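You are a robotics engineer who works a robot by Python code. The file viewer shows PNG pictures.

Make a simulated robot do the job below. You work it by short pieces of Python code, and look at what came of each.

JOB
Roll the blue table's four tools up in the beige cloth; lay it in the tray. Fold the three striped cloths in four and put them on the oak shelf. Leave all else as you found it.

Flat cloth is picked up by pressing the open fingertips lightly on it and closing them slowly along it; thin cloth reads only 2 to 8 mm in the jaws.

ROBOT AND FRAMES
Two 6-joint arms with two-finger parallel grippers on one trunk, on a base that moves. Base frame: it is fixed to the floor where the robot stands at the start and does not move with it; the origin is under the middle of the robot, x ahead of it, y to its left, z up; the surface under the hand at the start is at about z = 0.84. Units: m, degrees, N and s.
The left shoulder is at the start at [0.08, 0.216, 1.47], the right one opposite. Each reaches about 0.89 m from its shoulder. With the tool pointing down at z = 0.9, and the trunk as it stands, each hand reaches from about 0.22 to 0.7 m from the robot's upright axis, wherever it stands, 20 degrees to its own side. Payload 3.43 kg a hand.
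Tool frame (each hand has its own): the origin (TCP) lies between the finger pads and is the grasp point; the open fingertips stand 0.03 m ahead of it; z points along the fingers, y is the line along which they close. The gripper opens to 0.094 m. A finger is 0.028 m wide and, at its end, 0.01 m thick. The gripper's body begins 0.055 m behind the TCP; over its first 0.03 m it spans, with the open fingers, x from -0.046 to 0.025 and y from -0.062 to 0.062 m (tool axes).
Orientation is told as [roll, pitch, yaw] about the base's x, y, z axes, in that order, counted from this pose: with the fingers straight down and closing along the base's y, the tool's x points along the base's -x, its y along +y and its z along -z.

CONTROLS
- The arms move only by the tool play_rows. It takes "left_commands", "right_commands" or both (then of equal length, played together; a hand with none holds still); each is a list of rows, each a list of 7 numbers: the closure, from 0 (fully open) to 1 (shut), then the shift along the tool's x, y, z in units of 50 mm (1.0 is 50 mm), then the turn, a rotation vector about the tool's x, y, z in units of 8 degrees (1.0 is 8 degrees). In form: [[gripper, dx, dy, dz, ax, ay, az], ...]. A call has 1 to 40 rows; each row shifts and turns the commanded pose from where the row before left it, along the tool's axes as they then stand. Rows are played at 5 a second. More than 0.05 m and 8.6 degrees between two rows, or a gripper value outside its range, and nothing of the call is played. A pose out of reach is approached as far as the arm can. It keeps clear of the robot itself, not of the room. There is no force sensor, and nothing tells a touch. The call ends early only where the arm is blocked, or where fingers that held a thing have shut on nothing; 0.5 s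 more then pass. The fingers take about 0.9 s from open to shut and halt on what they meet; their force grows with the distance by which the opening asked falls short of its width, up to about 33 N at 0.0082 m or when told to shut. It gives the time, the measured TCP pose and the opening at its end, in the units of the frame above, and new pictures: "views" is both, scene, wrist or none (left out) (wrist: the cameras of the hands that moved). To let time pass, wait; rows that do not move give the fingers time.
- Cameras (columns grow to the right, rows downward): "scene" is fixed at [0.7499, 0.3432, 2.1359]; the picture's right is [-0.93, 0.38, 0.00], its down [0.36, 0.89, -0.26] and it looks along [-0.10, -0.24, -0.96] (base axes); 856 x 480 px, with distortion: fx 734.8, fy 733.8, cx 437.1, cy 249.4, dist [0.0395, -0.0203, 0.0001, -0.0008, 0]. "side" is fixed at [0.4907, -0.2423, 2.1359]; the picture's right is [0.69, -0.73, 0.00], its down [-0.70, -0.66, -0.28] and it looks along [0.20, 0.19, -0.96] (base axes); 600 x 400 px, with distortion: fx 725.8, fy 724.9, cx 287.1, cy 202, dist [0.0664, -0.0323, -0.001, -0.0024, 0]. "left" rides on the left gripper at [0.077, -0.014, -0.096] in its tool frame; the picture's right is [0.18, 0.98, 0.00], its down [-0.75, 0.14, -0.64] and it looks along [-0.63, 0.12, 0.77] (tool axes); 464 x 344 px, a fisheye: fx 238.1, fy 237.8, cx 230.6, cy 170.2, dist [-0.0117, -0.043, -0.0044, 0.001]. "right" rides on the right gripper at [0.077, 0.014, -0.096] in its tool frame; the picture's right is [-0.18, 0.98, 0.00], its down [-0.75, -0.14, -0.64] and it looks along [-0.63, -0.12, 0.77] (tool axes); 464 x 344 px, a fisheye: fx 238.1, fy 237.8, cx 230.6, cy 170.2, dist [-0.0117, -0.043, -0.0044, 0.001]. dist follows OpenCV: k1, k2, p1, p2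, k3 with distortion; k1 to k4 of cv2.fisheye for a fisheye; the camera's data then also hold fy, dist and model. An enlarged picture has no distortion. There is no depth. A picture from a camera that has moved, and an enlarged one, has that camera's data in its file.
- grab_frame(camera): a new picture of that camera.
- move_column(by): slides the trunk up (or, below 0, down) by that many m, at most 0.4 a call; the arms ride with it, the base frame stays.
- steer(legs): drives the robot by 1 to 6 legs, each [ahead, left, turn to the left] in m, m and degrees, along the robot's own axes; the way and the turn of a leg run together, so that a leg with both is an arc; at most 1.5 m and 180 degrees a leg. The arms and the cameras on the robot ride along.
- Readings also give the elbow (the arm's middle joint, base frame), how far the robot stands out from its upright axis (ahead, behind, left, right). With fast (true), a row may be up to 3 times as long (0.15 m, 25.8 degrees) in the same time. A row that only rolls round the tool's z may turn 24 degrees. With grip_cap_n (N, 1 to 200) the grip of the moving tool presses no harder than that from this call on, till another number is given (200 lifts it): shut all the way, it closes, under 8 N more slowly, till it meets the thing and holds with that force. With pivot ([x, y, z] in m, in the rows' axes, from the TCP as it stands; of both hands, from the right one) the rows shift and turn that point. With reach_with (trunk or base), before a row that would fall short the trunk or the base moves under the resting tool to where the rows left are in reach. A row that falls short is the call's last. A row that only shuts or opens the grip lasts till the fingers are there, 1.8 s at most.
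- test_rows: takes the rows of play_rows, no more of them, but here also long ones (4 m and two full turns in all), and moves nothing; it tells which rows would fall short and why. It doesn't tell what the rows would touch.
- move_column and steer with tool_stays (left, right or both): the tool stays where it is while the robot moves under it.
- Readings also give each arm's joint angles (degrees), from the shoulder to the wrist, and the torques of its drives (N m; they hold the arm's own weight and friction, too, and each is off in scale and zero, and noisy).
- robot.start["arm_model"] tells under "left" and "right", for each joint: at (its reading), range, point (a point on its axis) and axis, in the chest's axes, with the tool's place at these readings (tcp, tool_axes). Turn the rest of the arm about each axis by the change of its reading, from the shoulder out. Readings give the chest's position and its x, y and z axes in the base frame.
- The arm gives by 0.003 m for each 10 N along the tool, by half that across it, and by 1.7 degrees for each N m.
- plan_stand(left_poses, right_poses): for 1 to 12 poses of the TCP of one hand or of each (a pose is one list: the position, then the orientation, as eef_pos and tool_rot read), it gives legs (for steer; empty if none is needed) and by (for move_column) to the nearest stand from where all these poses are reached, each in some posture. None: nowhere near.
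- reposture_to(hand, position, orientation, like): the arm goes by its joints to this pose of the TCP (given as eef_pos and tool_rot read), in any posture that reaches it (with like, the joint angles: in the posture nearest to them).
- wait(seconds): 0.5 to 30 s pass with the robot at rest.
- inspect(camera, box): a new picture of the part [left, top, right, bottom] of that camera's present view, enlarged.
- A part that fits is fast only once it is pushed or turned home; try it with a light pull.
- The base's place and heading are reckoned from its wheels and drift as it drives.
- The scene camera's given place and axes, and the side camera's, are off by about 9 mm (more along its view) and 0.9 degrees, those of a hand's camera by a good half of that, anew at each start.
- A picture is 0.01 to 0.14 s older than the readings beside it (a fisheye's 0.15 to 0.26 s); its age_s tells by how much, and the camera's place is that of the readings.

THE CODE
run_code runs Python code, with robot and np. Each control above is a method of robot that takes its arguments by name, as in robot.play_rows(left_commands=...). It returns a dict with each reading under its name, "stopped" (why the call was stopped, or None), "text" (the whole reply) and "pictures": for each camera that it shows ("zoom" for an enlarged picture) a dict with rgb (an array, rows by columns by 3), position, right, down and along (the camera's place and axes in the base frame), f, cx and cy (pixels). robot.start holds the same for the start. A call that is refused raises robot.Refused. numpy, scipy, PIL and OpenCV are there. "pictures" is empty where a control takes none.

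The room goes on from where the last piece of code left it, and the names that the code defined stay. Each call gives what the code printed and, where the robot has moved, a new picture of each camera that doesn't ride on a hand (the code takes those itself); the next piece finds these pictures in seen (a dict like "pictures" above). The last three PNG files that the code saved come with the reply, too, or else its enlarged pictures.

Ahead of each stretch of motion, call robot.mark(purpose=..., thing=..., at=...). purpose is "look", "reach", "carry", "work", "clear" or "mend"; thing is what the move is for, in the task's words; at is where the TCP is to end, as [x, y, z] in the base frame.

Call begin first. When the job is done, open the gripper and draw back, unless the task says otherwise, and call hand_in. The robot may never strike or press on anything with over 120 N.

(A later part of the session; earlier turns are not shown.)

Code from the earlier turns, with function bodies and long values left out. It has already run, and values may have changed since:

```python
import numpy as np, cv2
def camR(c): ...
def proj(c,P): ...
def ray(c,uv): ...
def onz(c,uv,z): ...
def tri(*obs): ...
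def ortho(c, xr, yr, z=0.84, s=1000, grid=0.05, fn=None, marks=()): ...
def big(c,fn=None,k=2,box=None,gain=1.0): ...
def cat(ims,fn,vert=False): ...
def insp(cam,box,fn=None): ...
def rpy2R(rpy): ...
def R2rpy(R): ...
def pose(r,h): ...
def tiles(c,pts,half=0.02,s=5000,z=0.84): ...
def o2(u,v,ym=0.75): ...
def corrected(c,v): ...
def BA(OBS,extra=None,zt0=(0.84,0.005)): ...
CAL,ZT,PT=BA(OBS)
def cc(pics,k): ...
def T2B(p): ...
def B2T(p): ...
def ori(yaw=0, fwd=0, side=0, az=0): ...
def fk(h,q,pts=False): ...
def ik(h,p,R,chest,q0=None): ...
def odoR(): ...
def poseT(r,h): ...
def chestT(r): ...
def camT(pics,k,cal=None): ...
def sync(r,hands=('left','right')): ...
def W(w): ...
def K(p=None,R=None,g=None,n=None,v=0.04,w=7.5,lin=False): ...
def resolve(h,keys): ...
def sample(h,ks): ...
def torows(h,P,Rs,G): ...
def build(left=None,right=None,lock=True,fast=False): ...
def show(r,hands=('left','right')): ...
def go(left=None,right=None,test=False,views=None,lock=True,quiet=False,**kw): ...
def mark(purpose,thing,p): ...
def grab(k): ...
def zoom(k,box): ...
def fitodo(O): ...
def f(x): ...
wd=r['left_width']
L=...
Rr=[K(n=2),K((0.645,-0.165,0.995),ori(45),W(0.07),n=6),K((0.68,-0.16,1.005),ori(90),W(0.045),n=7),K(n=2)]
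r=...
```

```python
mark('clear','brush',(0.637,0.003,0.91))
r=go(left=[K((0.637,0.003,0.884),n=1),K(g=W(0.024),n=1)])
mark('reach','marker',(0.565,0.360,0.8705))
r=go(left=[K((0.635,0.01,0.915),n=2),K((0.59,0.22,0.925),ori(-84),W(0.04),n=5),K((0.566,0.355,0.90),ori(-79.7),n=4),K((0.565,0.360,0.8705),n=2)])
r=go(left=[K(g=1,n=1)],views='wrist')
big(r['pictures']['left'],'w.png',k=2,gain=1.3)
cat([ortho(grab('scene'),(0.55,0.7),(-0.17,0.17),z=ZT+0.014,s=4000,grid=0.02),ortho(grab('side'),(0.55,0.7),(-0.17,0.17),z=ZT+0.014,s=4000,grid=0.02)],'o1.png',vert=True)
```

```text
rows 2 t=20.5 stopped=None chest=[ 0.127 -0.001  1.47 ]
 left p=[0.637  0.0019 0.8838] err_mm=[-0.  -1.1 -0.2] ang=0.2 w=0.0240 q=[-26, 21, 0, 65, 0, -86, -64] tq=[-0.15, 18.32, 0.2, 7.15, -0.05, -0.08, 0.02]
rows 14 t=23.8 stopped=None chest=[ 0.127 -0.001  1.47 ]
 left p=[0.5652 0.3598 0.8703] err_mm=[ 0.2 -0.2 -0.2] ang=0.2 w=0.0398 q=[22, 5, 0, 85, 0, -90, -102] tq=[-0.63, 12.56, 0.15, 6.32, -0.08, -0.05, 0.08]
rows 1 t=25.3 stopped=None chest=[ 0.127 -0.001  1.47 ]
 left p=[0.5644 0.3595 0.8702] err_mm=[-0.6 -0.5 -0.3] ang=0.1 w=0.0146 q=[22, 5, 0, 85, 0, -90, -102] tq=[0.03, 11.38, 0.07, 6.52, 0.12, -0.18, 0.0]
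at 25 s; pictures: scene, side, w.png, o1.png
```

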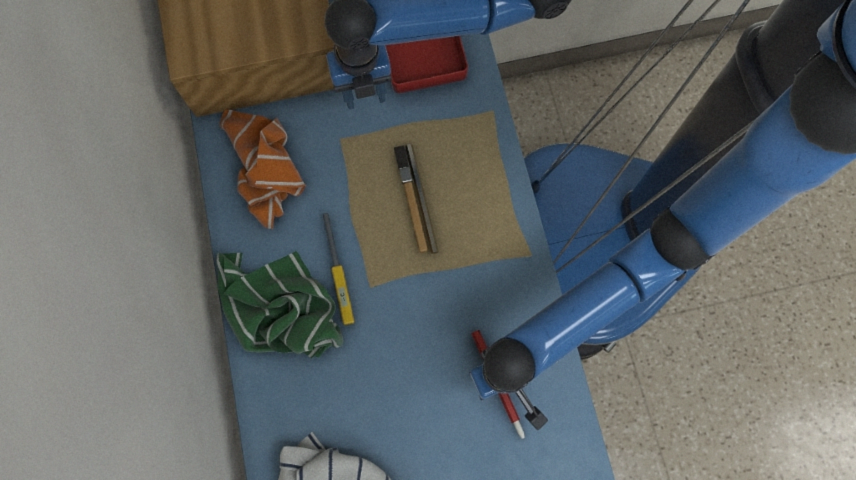

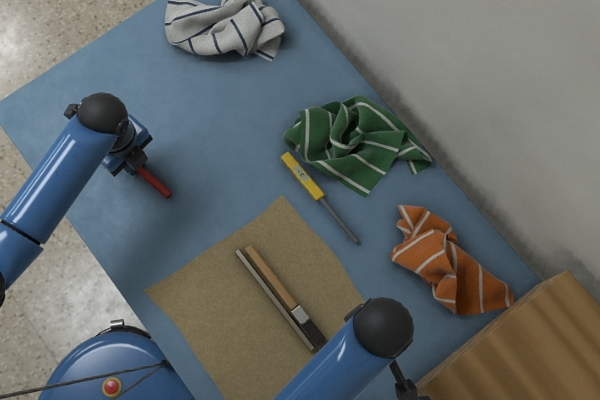

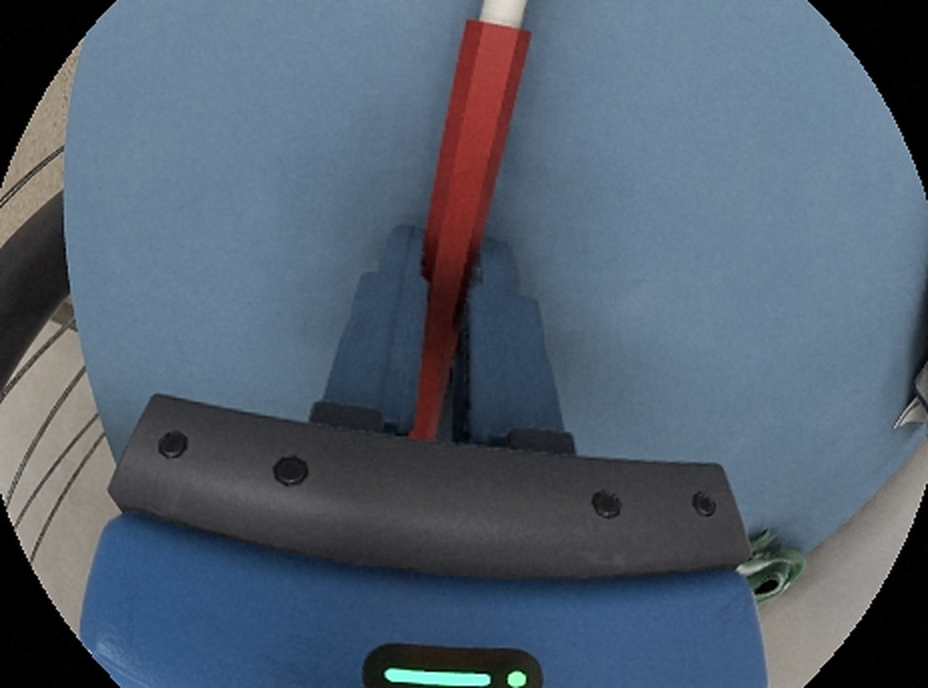

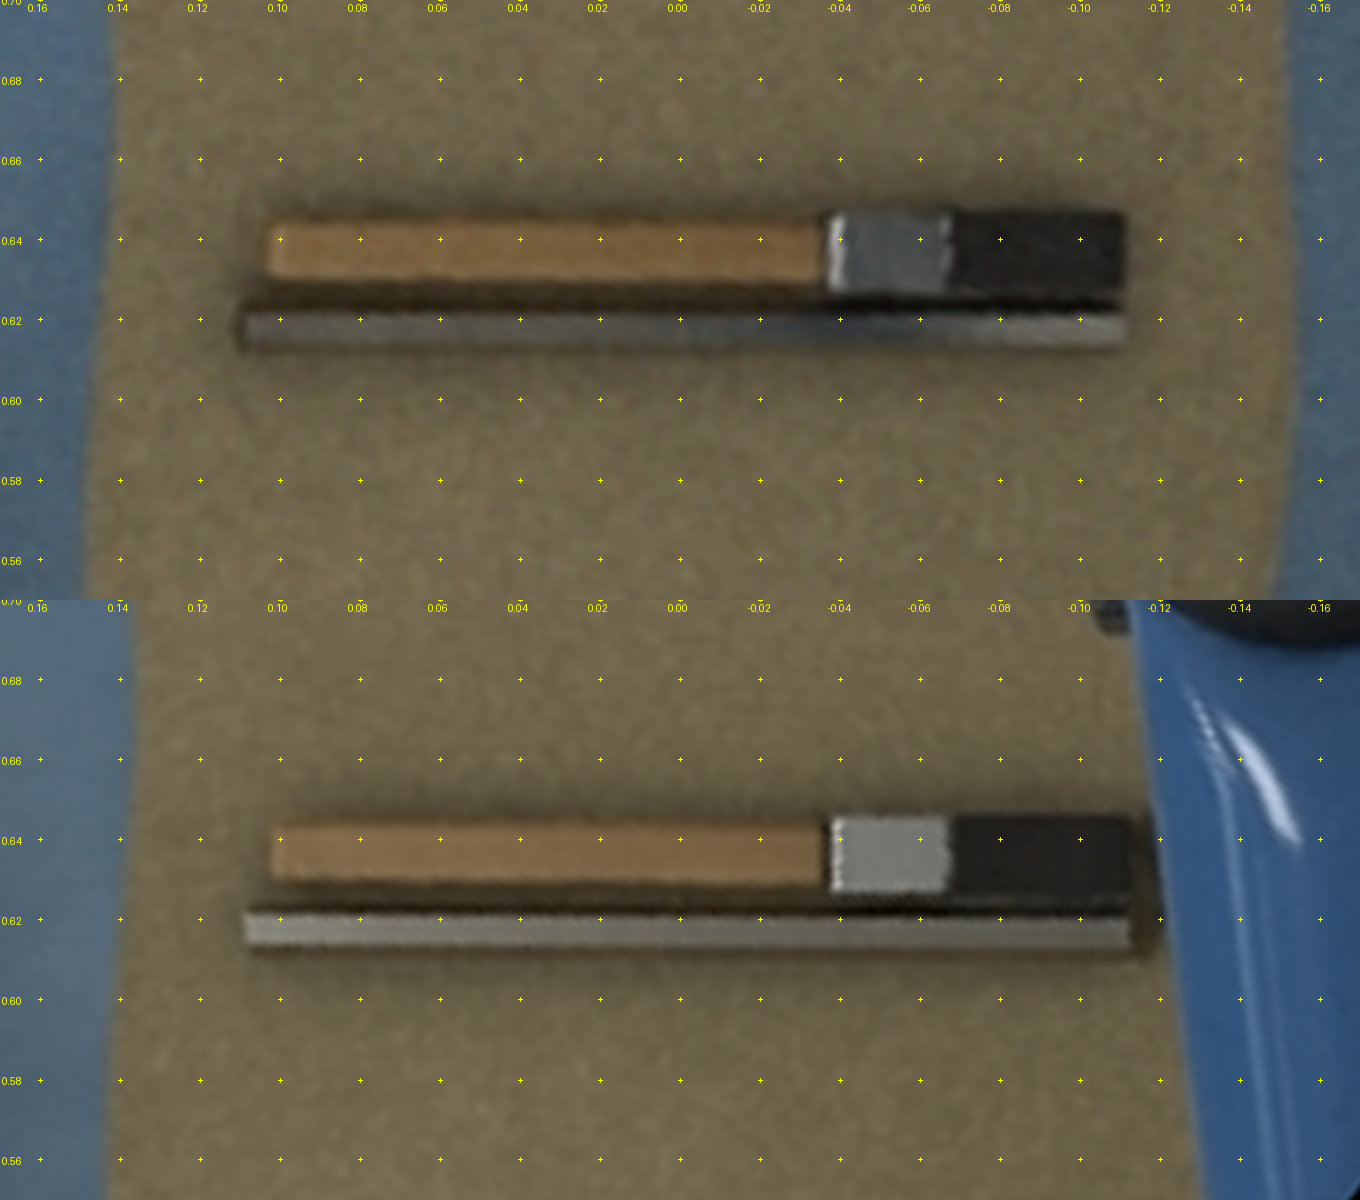

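```python
mark('carry','marker',(0.6185,-0.01,0.887))
r=go(left=[K((0.567,0.35,0.905),n=2),K((0.598,0.16,0.93),ori(-86),n=5),K((0.6185,-0.006,0.915),ori(-90),n=5),K((0.6185,-0.01,0.887),n=3)],views='wrist')
big(r['pictures']['left'],'w.png',k=2,gain=1.3)
ortho(camT(r['pictures'],'left'),(0.55,0.7),(-0.15,0.15),z=ZT+0.02,s=4000,fn='o1.png',grid=0.01*2)
```

```text
rows 15 t=28.9 stopped=None chest=[ 0.127 -0.001  1.47 ]
 left p=[ 0.6189 -0.0104  0.8863] err_mm=[ 0.4 -0.4 -0.7] ang=0.1 w=0.0146 q=[-29, 19, 0, 69, 0, -88, -61] tq=[0.04, 17.0, 0.09, 7.44, 0.02, -0.09, 0.03]
at 29 s; pictures: scene, side, w.png, o1.png
```

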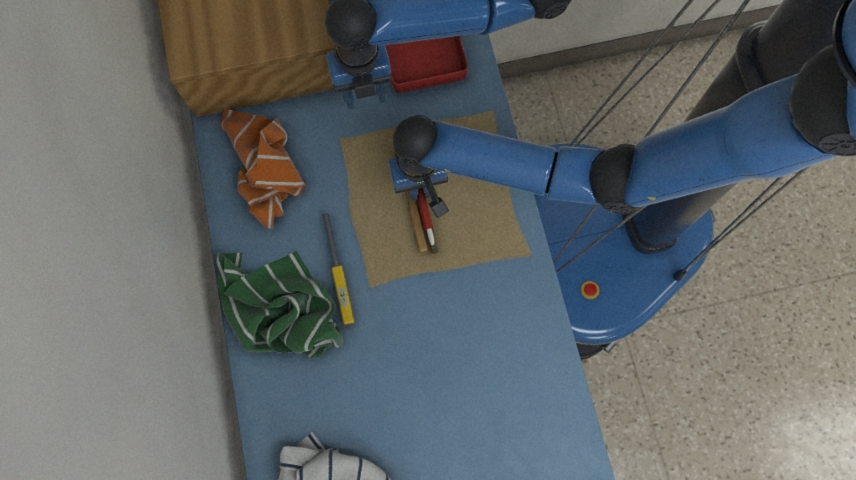

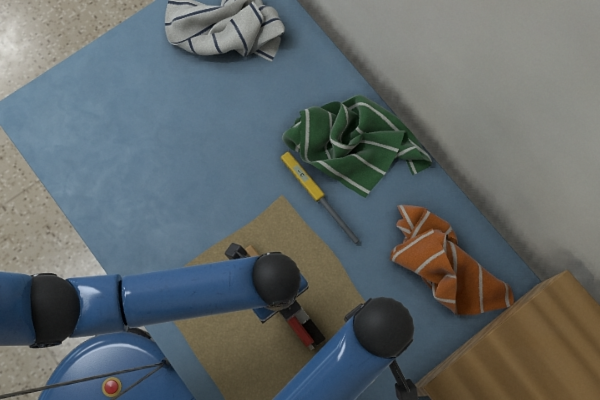

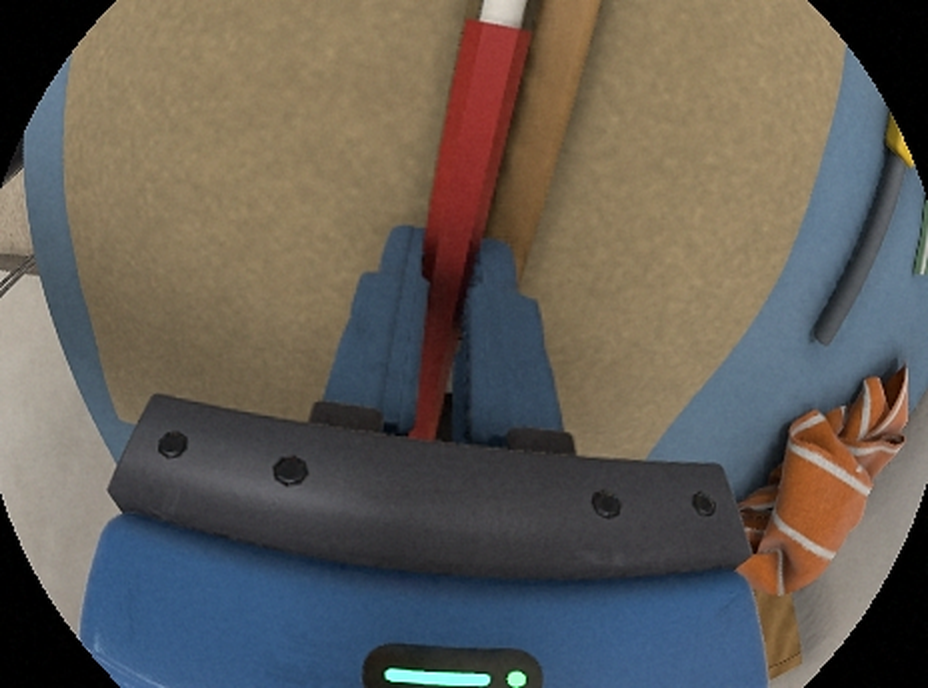

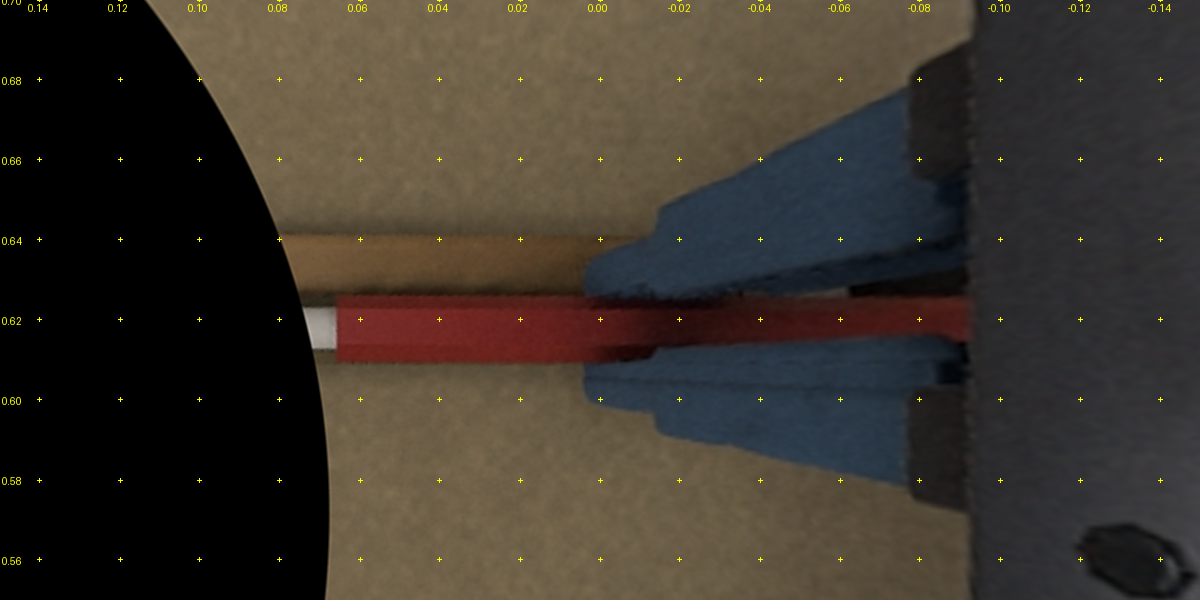

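```python
mark('clear','marker',(0.62,-0.005,0.92))
r=go(left=[K(g=W(0.023),n=1)])
mark('reach','thermometer',(0.7995,0.112,0.8735))
r=go(left=[K((0.620,-0.008,0.92),n=2),K((0.71,0.06,0.965),g=W(0.036),n=3),K((0.79,0.108,0.975),n=3)])
r=robot.move_column(by=-0.06); sync(r); show(r)
go(left=[K((0.7995,0.112,0.895),ori(-90),n=2),K((0.7995,0.112,0.8735),n=2)],test=True)
cat([ortho(grab('scene'),(0.55,0.7),(-0.17,0.17),z=ZT+0.024,s=4000,grid=0.02),ortho(grab('side'),(0.55,0.7),(-0.17,0.17),z=ZT+0.024,s=4000,grid=0.02)],'o1.png',vert=True)
big(grab('left'),'w.png',k=2,gain=1.3)
```

```text
rows 1 t=29.7 stopped=None chest=[ 0.127 -0.001  1.47 ]
 left p=[ 0.619  -0.0104  0.8871] err_mm=[ 0.5 -0.4  0.1] ang=0.2 w=0.0226 q=[-29, 19, 0, 69, 0, -88, -62] tq=[-0.14, 17.7, -0.24, 6.68, 0.06, -0.13, -0.03]
rows 8 t=31.9 stopped=None chest=[ 0.126 -0.001  1.47 ]
 left p=[0.7896 0.1082 0.9757] err_mm=[-0.4  0.2  0.7] ang=0.1 w=0.0356 q=[-10, 44, 0, 43, 0, -87, -80] tq=[-0.61, 24.63, 0.12, 6.73, -0.09, 0.09, 0.05]
t=33.2 stopped=None chest=[ 0.126 -0.001  1.41 ]
 left p=[0.7892 0.1082 0.9155] err_mm=[0. 0. 0.] ang=0.0 w=0.0356 q=[-10, 44, 0, 43, 0, -87, -80] tq=[-0.23, 25.46, -0.28, 6.32, 0.02, -0.06, -0.03]
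 right p=[ 0.6794 -0.1599  0.9456] err_mm=[0. 0. 0.] ang=0.0 w=0.0450 q=[-7, 21, 0, 88, 0, -108, -83] tq=[1.53, 14.24, 0.36, 6.86, -0.02, -0.12, -0.04]
rows 4
left hand would fall short: row 4 (row 4: the arm is stretched; short by 0.007 m and 0.0 degrees; the last pose is in reach with the trunk moved by -0.15 m; with reach_with the robot looks for a place from which the rows are in reach)
at 33 s; pictures: scene, side, o1.png, w.png
```

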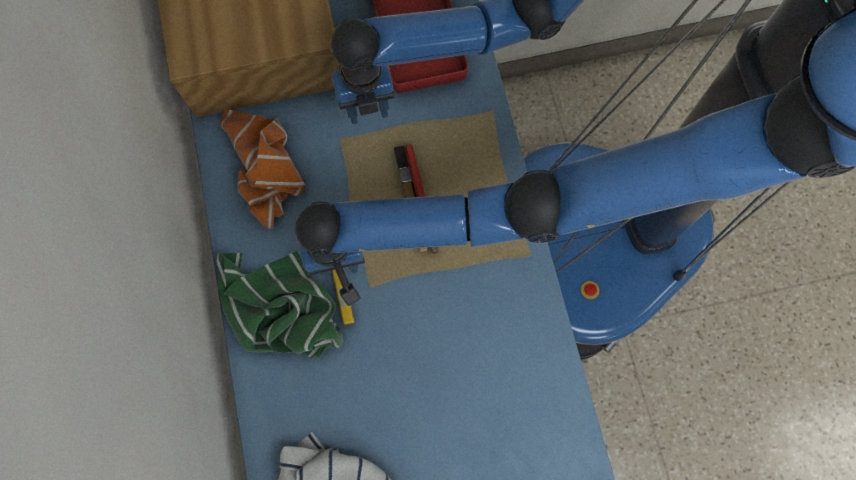

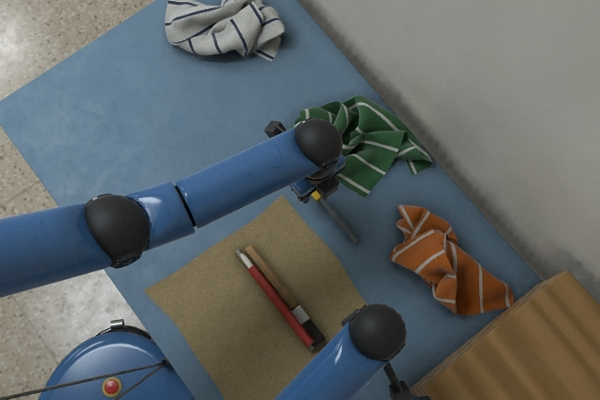

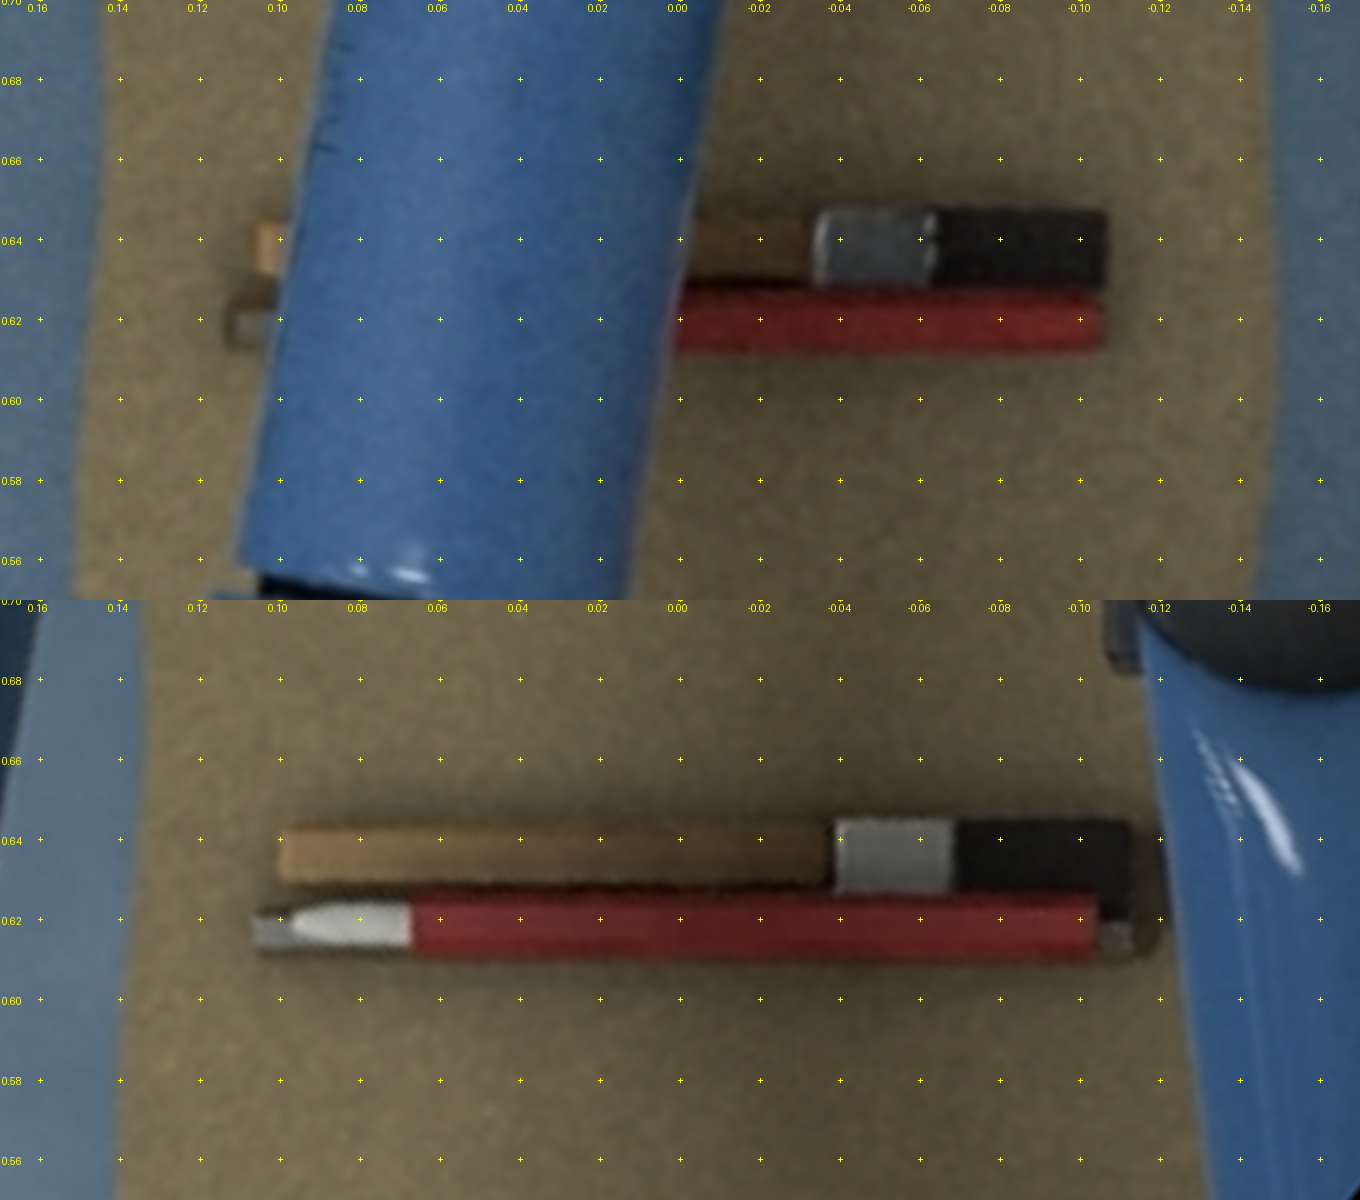

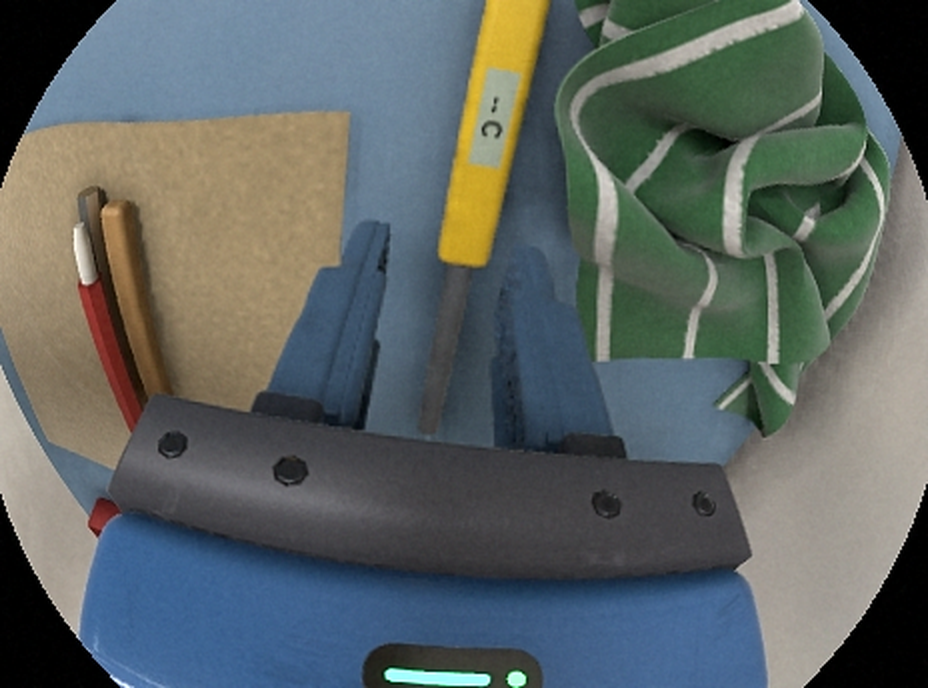

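```python
r=go(left=[K((0.797,0.112,0.893),ori(-90,5),n=2),K((0.7975,0.112,0.8735),n=2)])
r=go(left=[K(g=1,n=1)])
assert 0.014<r['left_width']<0.024
mark('carry','thermometer',(0.6375,0.013,0.899))
r=go(left=[K((0.785,0.108,0.90),n=2),K((0.70,0.05,0.92),ori(-90,2),n=3),K((0.64,0.015,0.915),ori(-90),n=3),K((0.6375,0.013,0.8985),n=2)],views='wrist')
big(r['pictures']['left'],'w.png',k=2,gain=1.3)
ortho(camT(r['pictures'],'left'),(0.55,0.7),(-0.15,0.15),z=ZT+0.03,s=4000,fn='o1.png',grid=0.01*2)
```

```text
rows 4 t=34.5 stopped=None chest=[ 0.127 -0.001  1.41 ]
 left p=[0.7983 0.1121 0.873 ] err_mm=[ 0.8  0.1 -0.5] ang=0.1 w=0.0356 q=[-10, 44, 0, 35, -1, -74, -80] tq=[-0.06, 23.93, 0.01, 6.71, 0.05, -0.04, 0.03]
rows 1 t=35.4 stopped=None chest=[ 0.127 -0.001  1.41 ]
 left p=[0.7978 0.1116 0.8732] err_mm=[ 0.3 -0.4 -0.3] ang=0.1 w=0.0198 q=[-10, 44, 0, 35, -1, -74, -80] tq=[-0.67, 25.25, -0.36, 6.7, 0.03, -0.04, -0.08]
rows 10 t=37.8 stopped=None chest=[ 0.127 -0.001  1.41 ]
 left p=[0.6383 0.0125 0.8981] err_mm=[ 0.8 -0.5 -0.4] ang=0.3 w=0.0196 q=[-25, 20, 0, 81, 0, -100, -65] tq=[-0.61, 17.41, 0.27, 6.52, -0.05, -0.03, 0.0]
at 38 s; pictures: scene, side, w.png, o1.png
```

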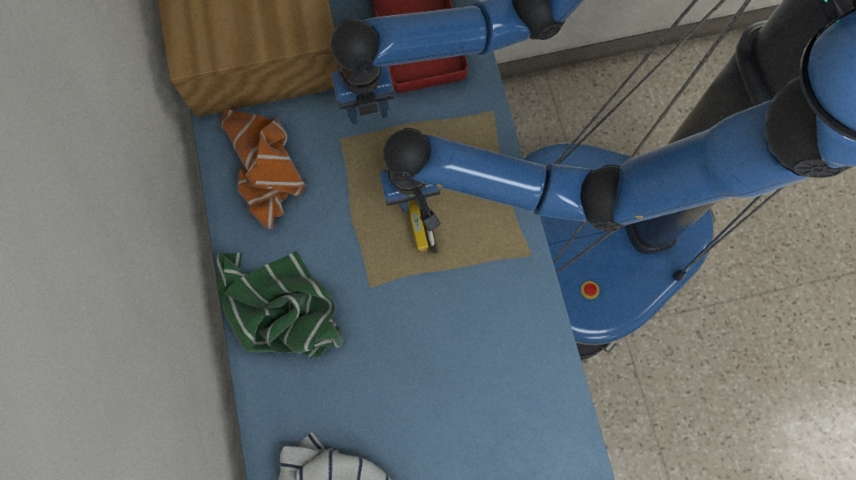

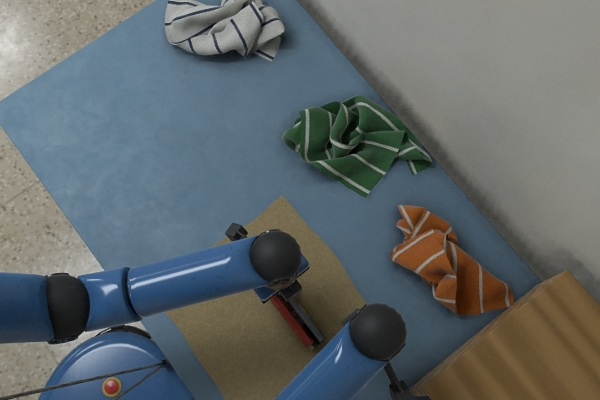

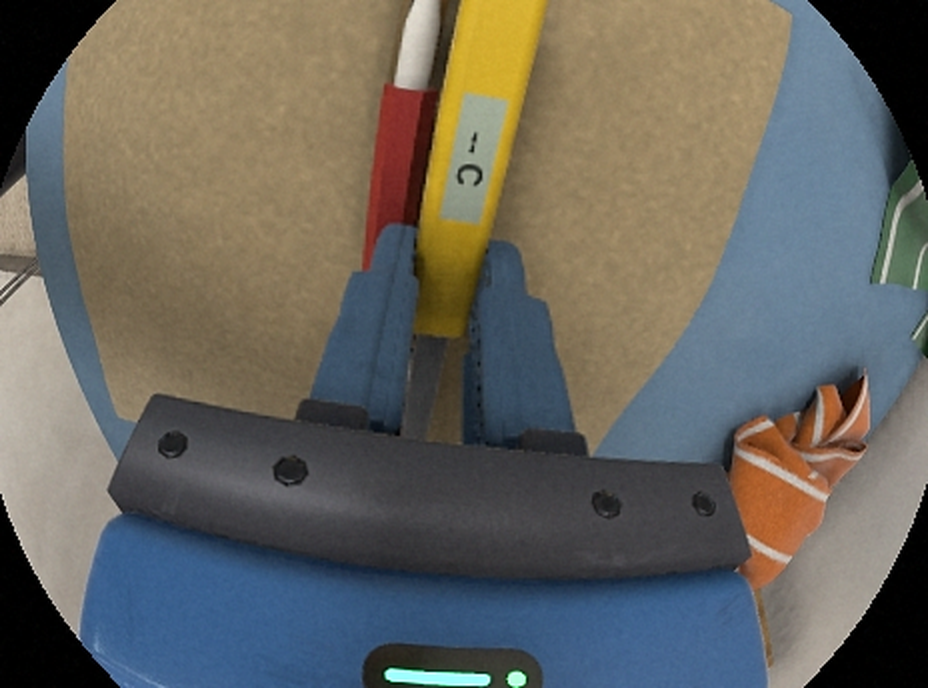

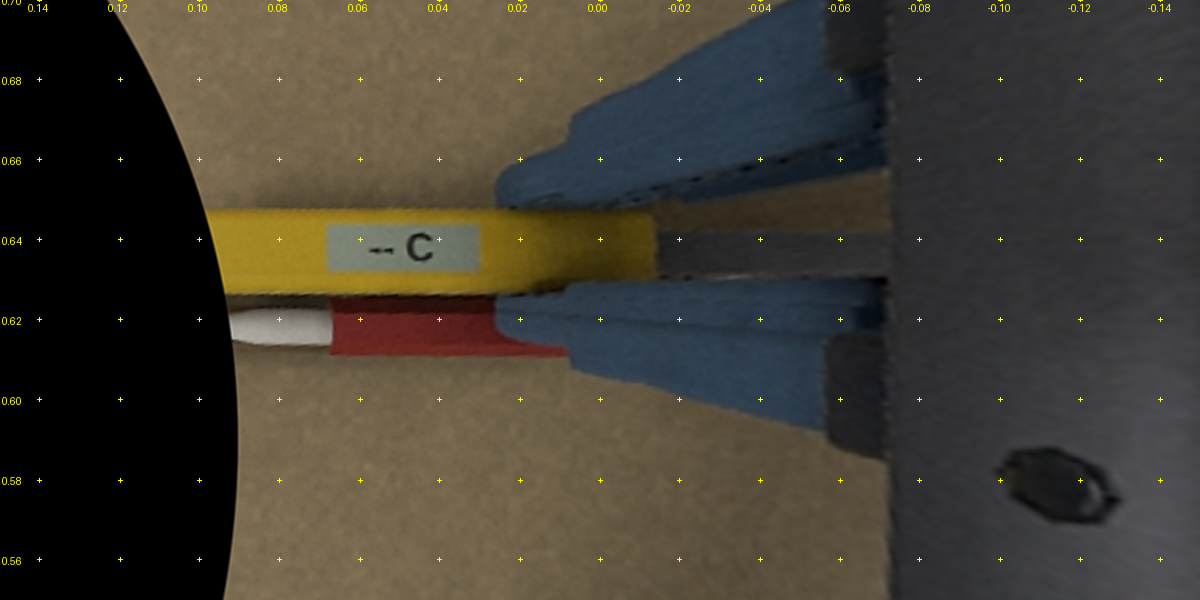

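```python
mark('clear','thermometer',(0.64,0.02,0.92))
r=go(left=[K(g=W(0.028),n=1)])
mark('reach','beige cloth (far edge)',(0.729,0.068,0.869))
L=[K((0.642,0.016,0.92),n=2),K((0.71,0.06,0.915),g=W(0.03),n=3),K((0.729,0.068,0.885),n=2),K((0.729,0.068,0.869),n=3)]
Rr=[K((0.69,-0.145,0.94),n=2),K((0.718,-0.092,0.915),g=W(0.03),n=3),K((0.725,-0.082,0.885),n=2),K((0.725,-0.082,0.869),n=3)]
go(left=L,right=Rr,test=True)
r=go(left=L,right=Rr,views='wrist')
def wr(r=None,k=2,fn='w.png'):
    cat([big(grab(h),k=k,gain=1.3) for h in ('left','right')],fn)
wr()
```

```text
rows 1 t=38.5 stopped=None chest=[ 0.127 -0.001  1.41 ]
 left p=[0.6382 0.0123 0.898 ] err_mm=[ 0.7 -0.7 -0.5] ang=0.3 w=0.0276 q=[-25, 20, 0, 81, 0, -100, -65] tq=[-0.37, 17.68, -0.18, 6.09, 0.01, -0.09, -0.08]
rows 10
every row is in reach
rows 10 t=41.5 stopped=None chest=[ 0.125 -0.001  1.41 ]
 left p=[0.7299 0.0675 0.8717] err_mm=[ 0.9 -0.5  2.7] ang=0.4 w=0.0296 q=[-16, 33, 0, 55, 0, -87, -74] tq=[-0.42, 17.51, -0.36, 5.18, -0.01, -0.03, 0.03]
 right p=[ 0.7249 -0.0819  0.8714] err_mm=[-0.1  0.1  2.4] ang=0.1 w=0.0300 q=[-14, 31, 0, 57, 0, -89, -75] tq=[1.65, 14.72, 0.25, 5.85, -0.01, -0.24, -0.06]
at 42 s; pictures: scene, side, w.png
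```

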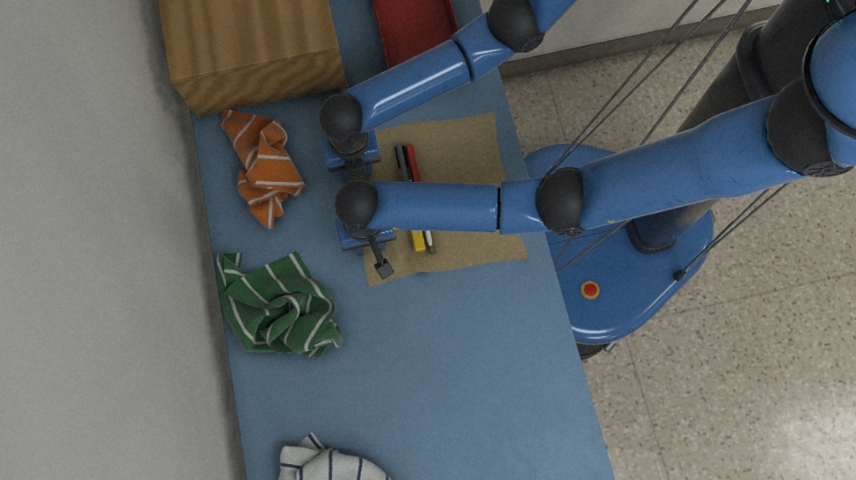

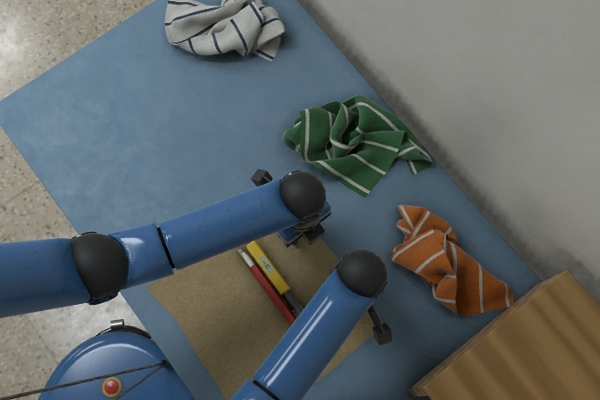

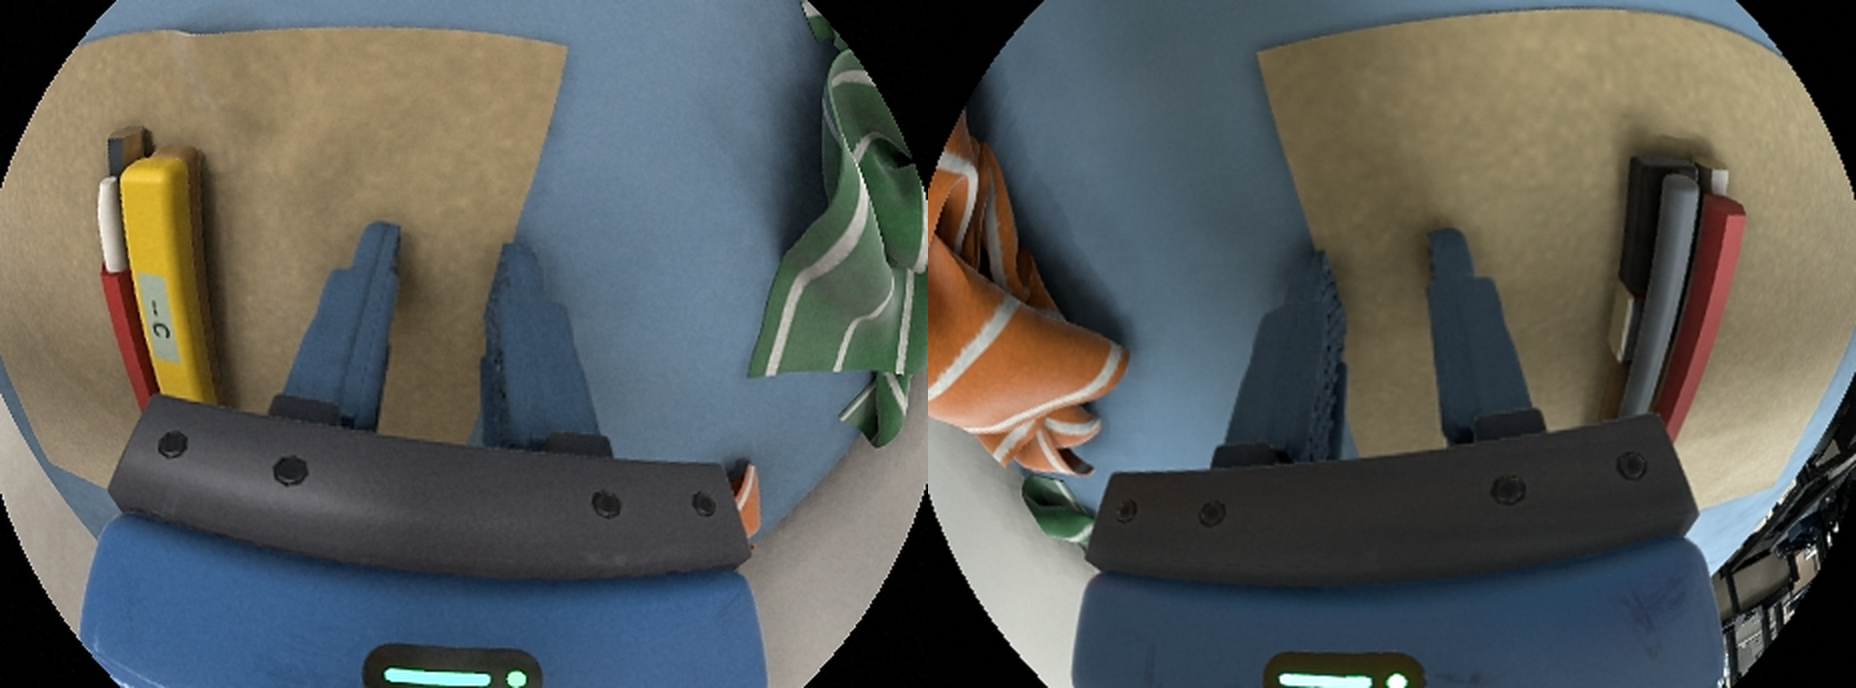

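```python
mark('work','beige cloth (pinch the edge)',(0.718,0.068,0.870))
r=go(left=[K((0.718,0.068,0.870),g=1,n=6)],right=[K((0.714,-0.082,0.870),g=1,n=6)])
wr()
```

```text
rows 6 t=43.2 stopped=None chest=[ 0.126 -0.001  1.41 ]
 left p=[0.7202 0.0672 0.8718] err_mm=[ 2.2 -0.8  1.8] ang=0.2 w=0.0064 q=[-16, 31, 0, 58, 0, -89, -74] tq=[-0.48, 17.47, 0.09, 5.28, 0.04, -0.33, -0.02]
 right p=[ 0.7145 -0.0815  0.8715] err_mm=[0.5 0.5 1.5] ang=0.2 w=0.0064 q=[-15, 29, 0, 62, 0, -90, -75] tq=[1.97, 14.66, 0.35, 6.38, -0.02, -0.47, -0.06]
at 43 s; pictures: scene, side, w.png
```

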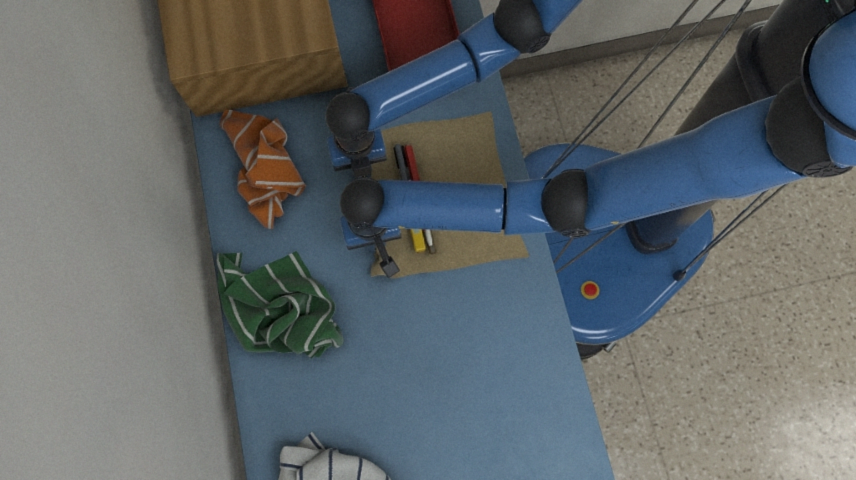

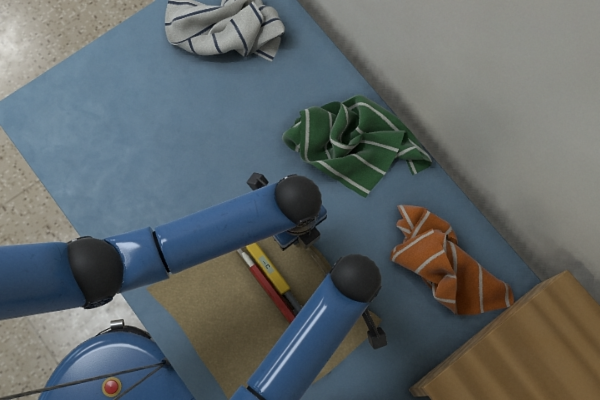

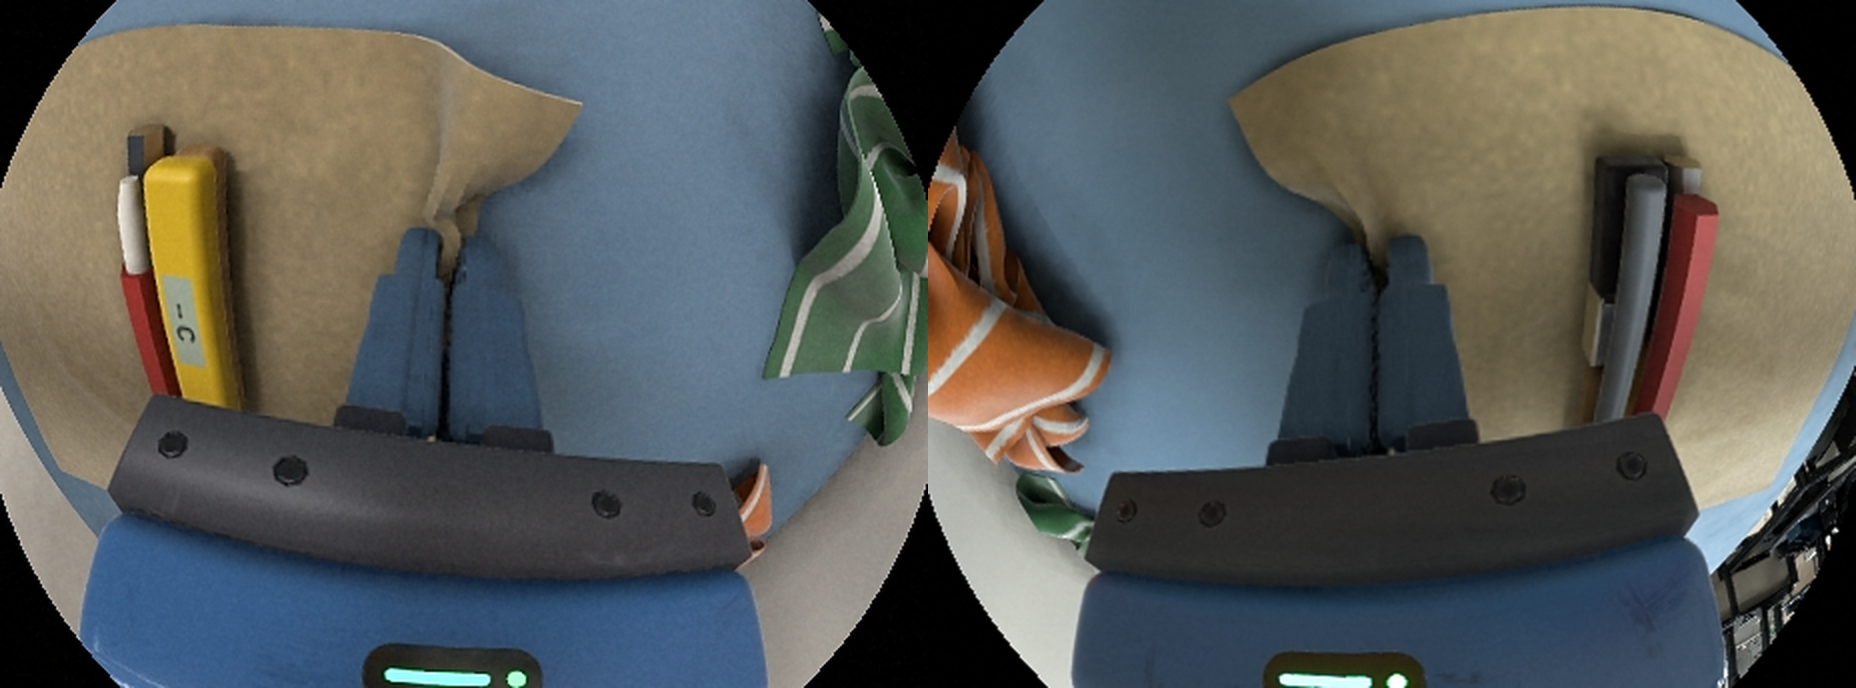

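```python
def tip(p,R,d=0.03): return np.array(p,float)-d*R[:,2]
BL,BR=0.068,-0.082
def both(seq,d=0.03,bl=None,br=None,da=(0,0)):
    L=[];Rr=[]
    for a,z,t,g,n in seq:
        for out,b,y,o in ((L,BL if bl is None else bl,-90,da[0]),(Rr,BR if br is None else br,90,da[1])):
            R=ori(y,t); out.append(K(tip((a+o,b,z),R,d),R,g,n))
    return dict(left=L,right=Rr)
mark('work','beige cloth (fold the edge over the tools)',(0.60,0.068,0.905))
seq=[(0.710,0.860,3,None,2),(0.692,0.886,12,None,2),(0.662,0.902,25,None,2),(0.634,0.902,36,None,2)]
go(**both(seq),test=True)
r=go(**both(seq))
wr()
```

```text
rows 8
every row is in reach
rows 8 t=45.4 stopped=None chest=[ 0.126 -0.001  1.41 ]
 left p=[0.6168 0.0678 0.9261] err_mm=[ 0.5 -0.2 -0.2] ang=0.1 w=0.0062 q=[-27, -4, 0, 109, -16, -72, -63] tq=[0.27, 9.85, 0.05, 6.73, -0.43, 0.29, -0.07]
 right p=[ 0.617  -0.0824  0.9261] err_mm=[ 0.7 -0.4 -0.2] ang=0.3 w=0.0062 q=[-25, -5, 0, 110, -15, -72, -65] tq=[2.22, 7.89, 0.15, 7.47, -0.37, 0.25, -0.09]
at 46 s; pictures: scene, side, w.png
```

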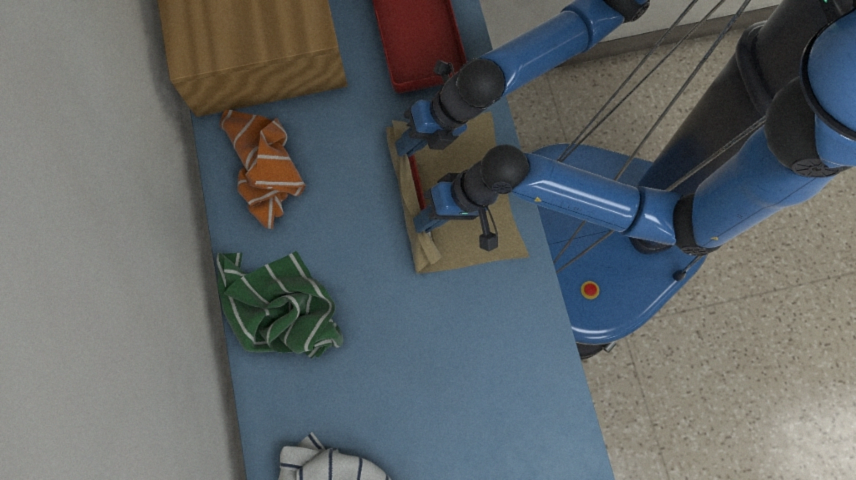

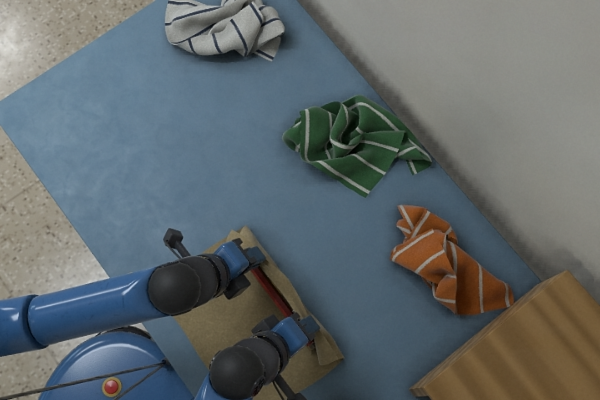

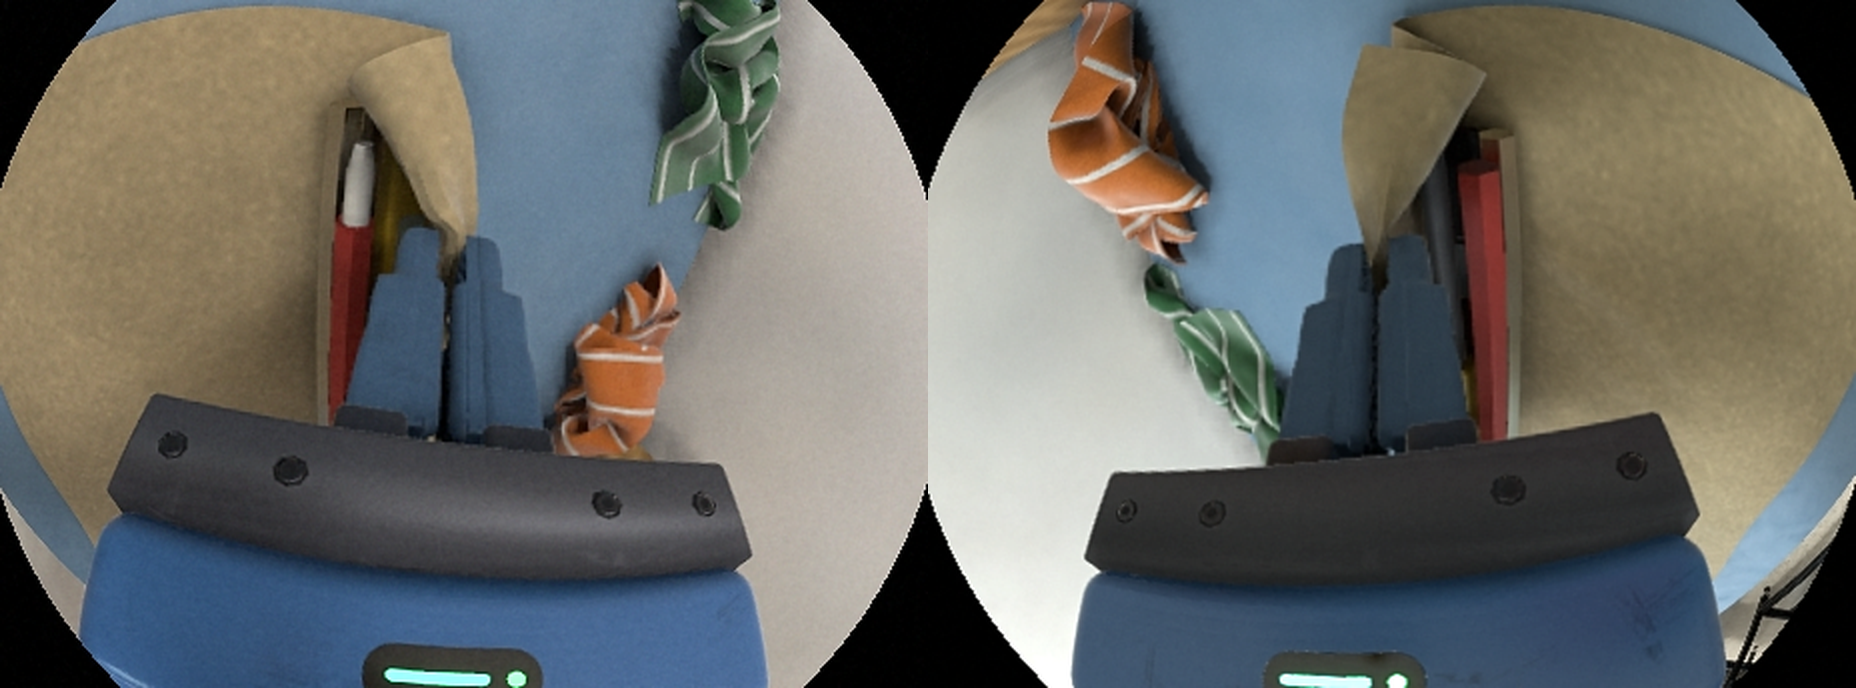

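```python
seq=[(0.616,0.893,42,None,2),(0.604,0.876,46,None,2)]
go(**both(seq),test=True)
r=go(**both(seq))
wr()
def zs(xr=(0.42,0.76),yr=(-0.2,0.2),z=0.86,s=2000,fn='o.png',grid=0.02,gain=1.4,vert=False,marks=()):
    ims=[]
    for k in ('scene','side'):
        c=grab(k); uv=proj(c,[[x,y,z] for x in xr for y in yr]); H,Wd=c['rgb'].shape[:2]
        b=[max(0,uv[:,0].min()),max(0,uv[:,1].min()),min(Wd,uv[:,0].max()),min(H,uv[:,1].max())]
        zc=zoom(k,b); zc['rgb']=np.clip(zc['rgb']*gain,0,255).astype(np.uint8); ZC[k]=zc
        ims.append(ortho(zc,xr,yr,z=z,s=s,grid=grid,marks=marks))
    cat(ims,fn,vert)
ZC={}
zs()
```

```text
rows 4
every row is in reach
rows 4 t=47.3 stopped=None chest=[ 0.126 -0.001  1.41 ]
 left p=[0.5823 0.0677 0.8967] err_mm=[-0.1 -0.3 -0.1] ang=0.2 w=0.0062 q=[-33, -13, 0, 108, -28, -57, -50] tq=[-0.2, 6.22, -0.26, 7.17, -0.7, 0.36, -0.01]
 right p=[ 0.5818 -0.082   0.8973] err_mm=[-0.6 -0.   0.5] ang=0.3 w=0.0062 q=[-30, -14, 0, 109, -26, -56, -53] tq=[1.53, 4.6, 0.27, 7.44, -0.6, 0.47, -0.02]
at 48 s; pictures: scene, side, w.png, o.png
```

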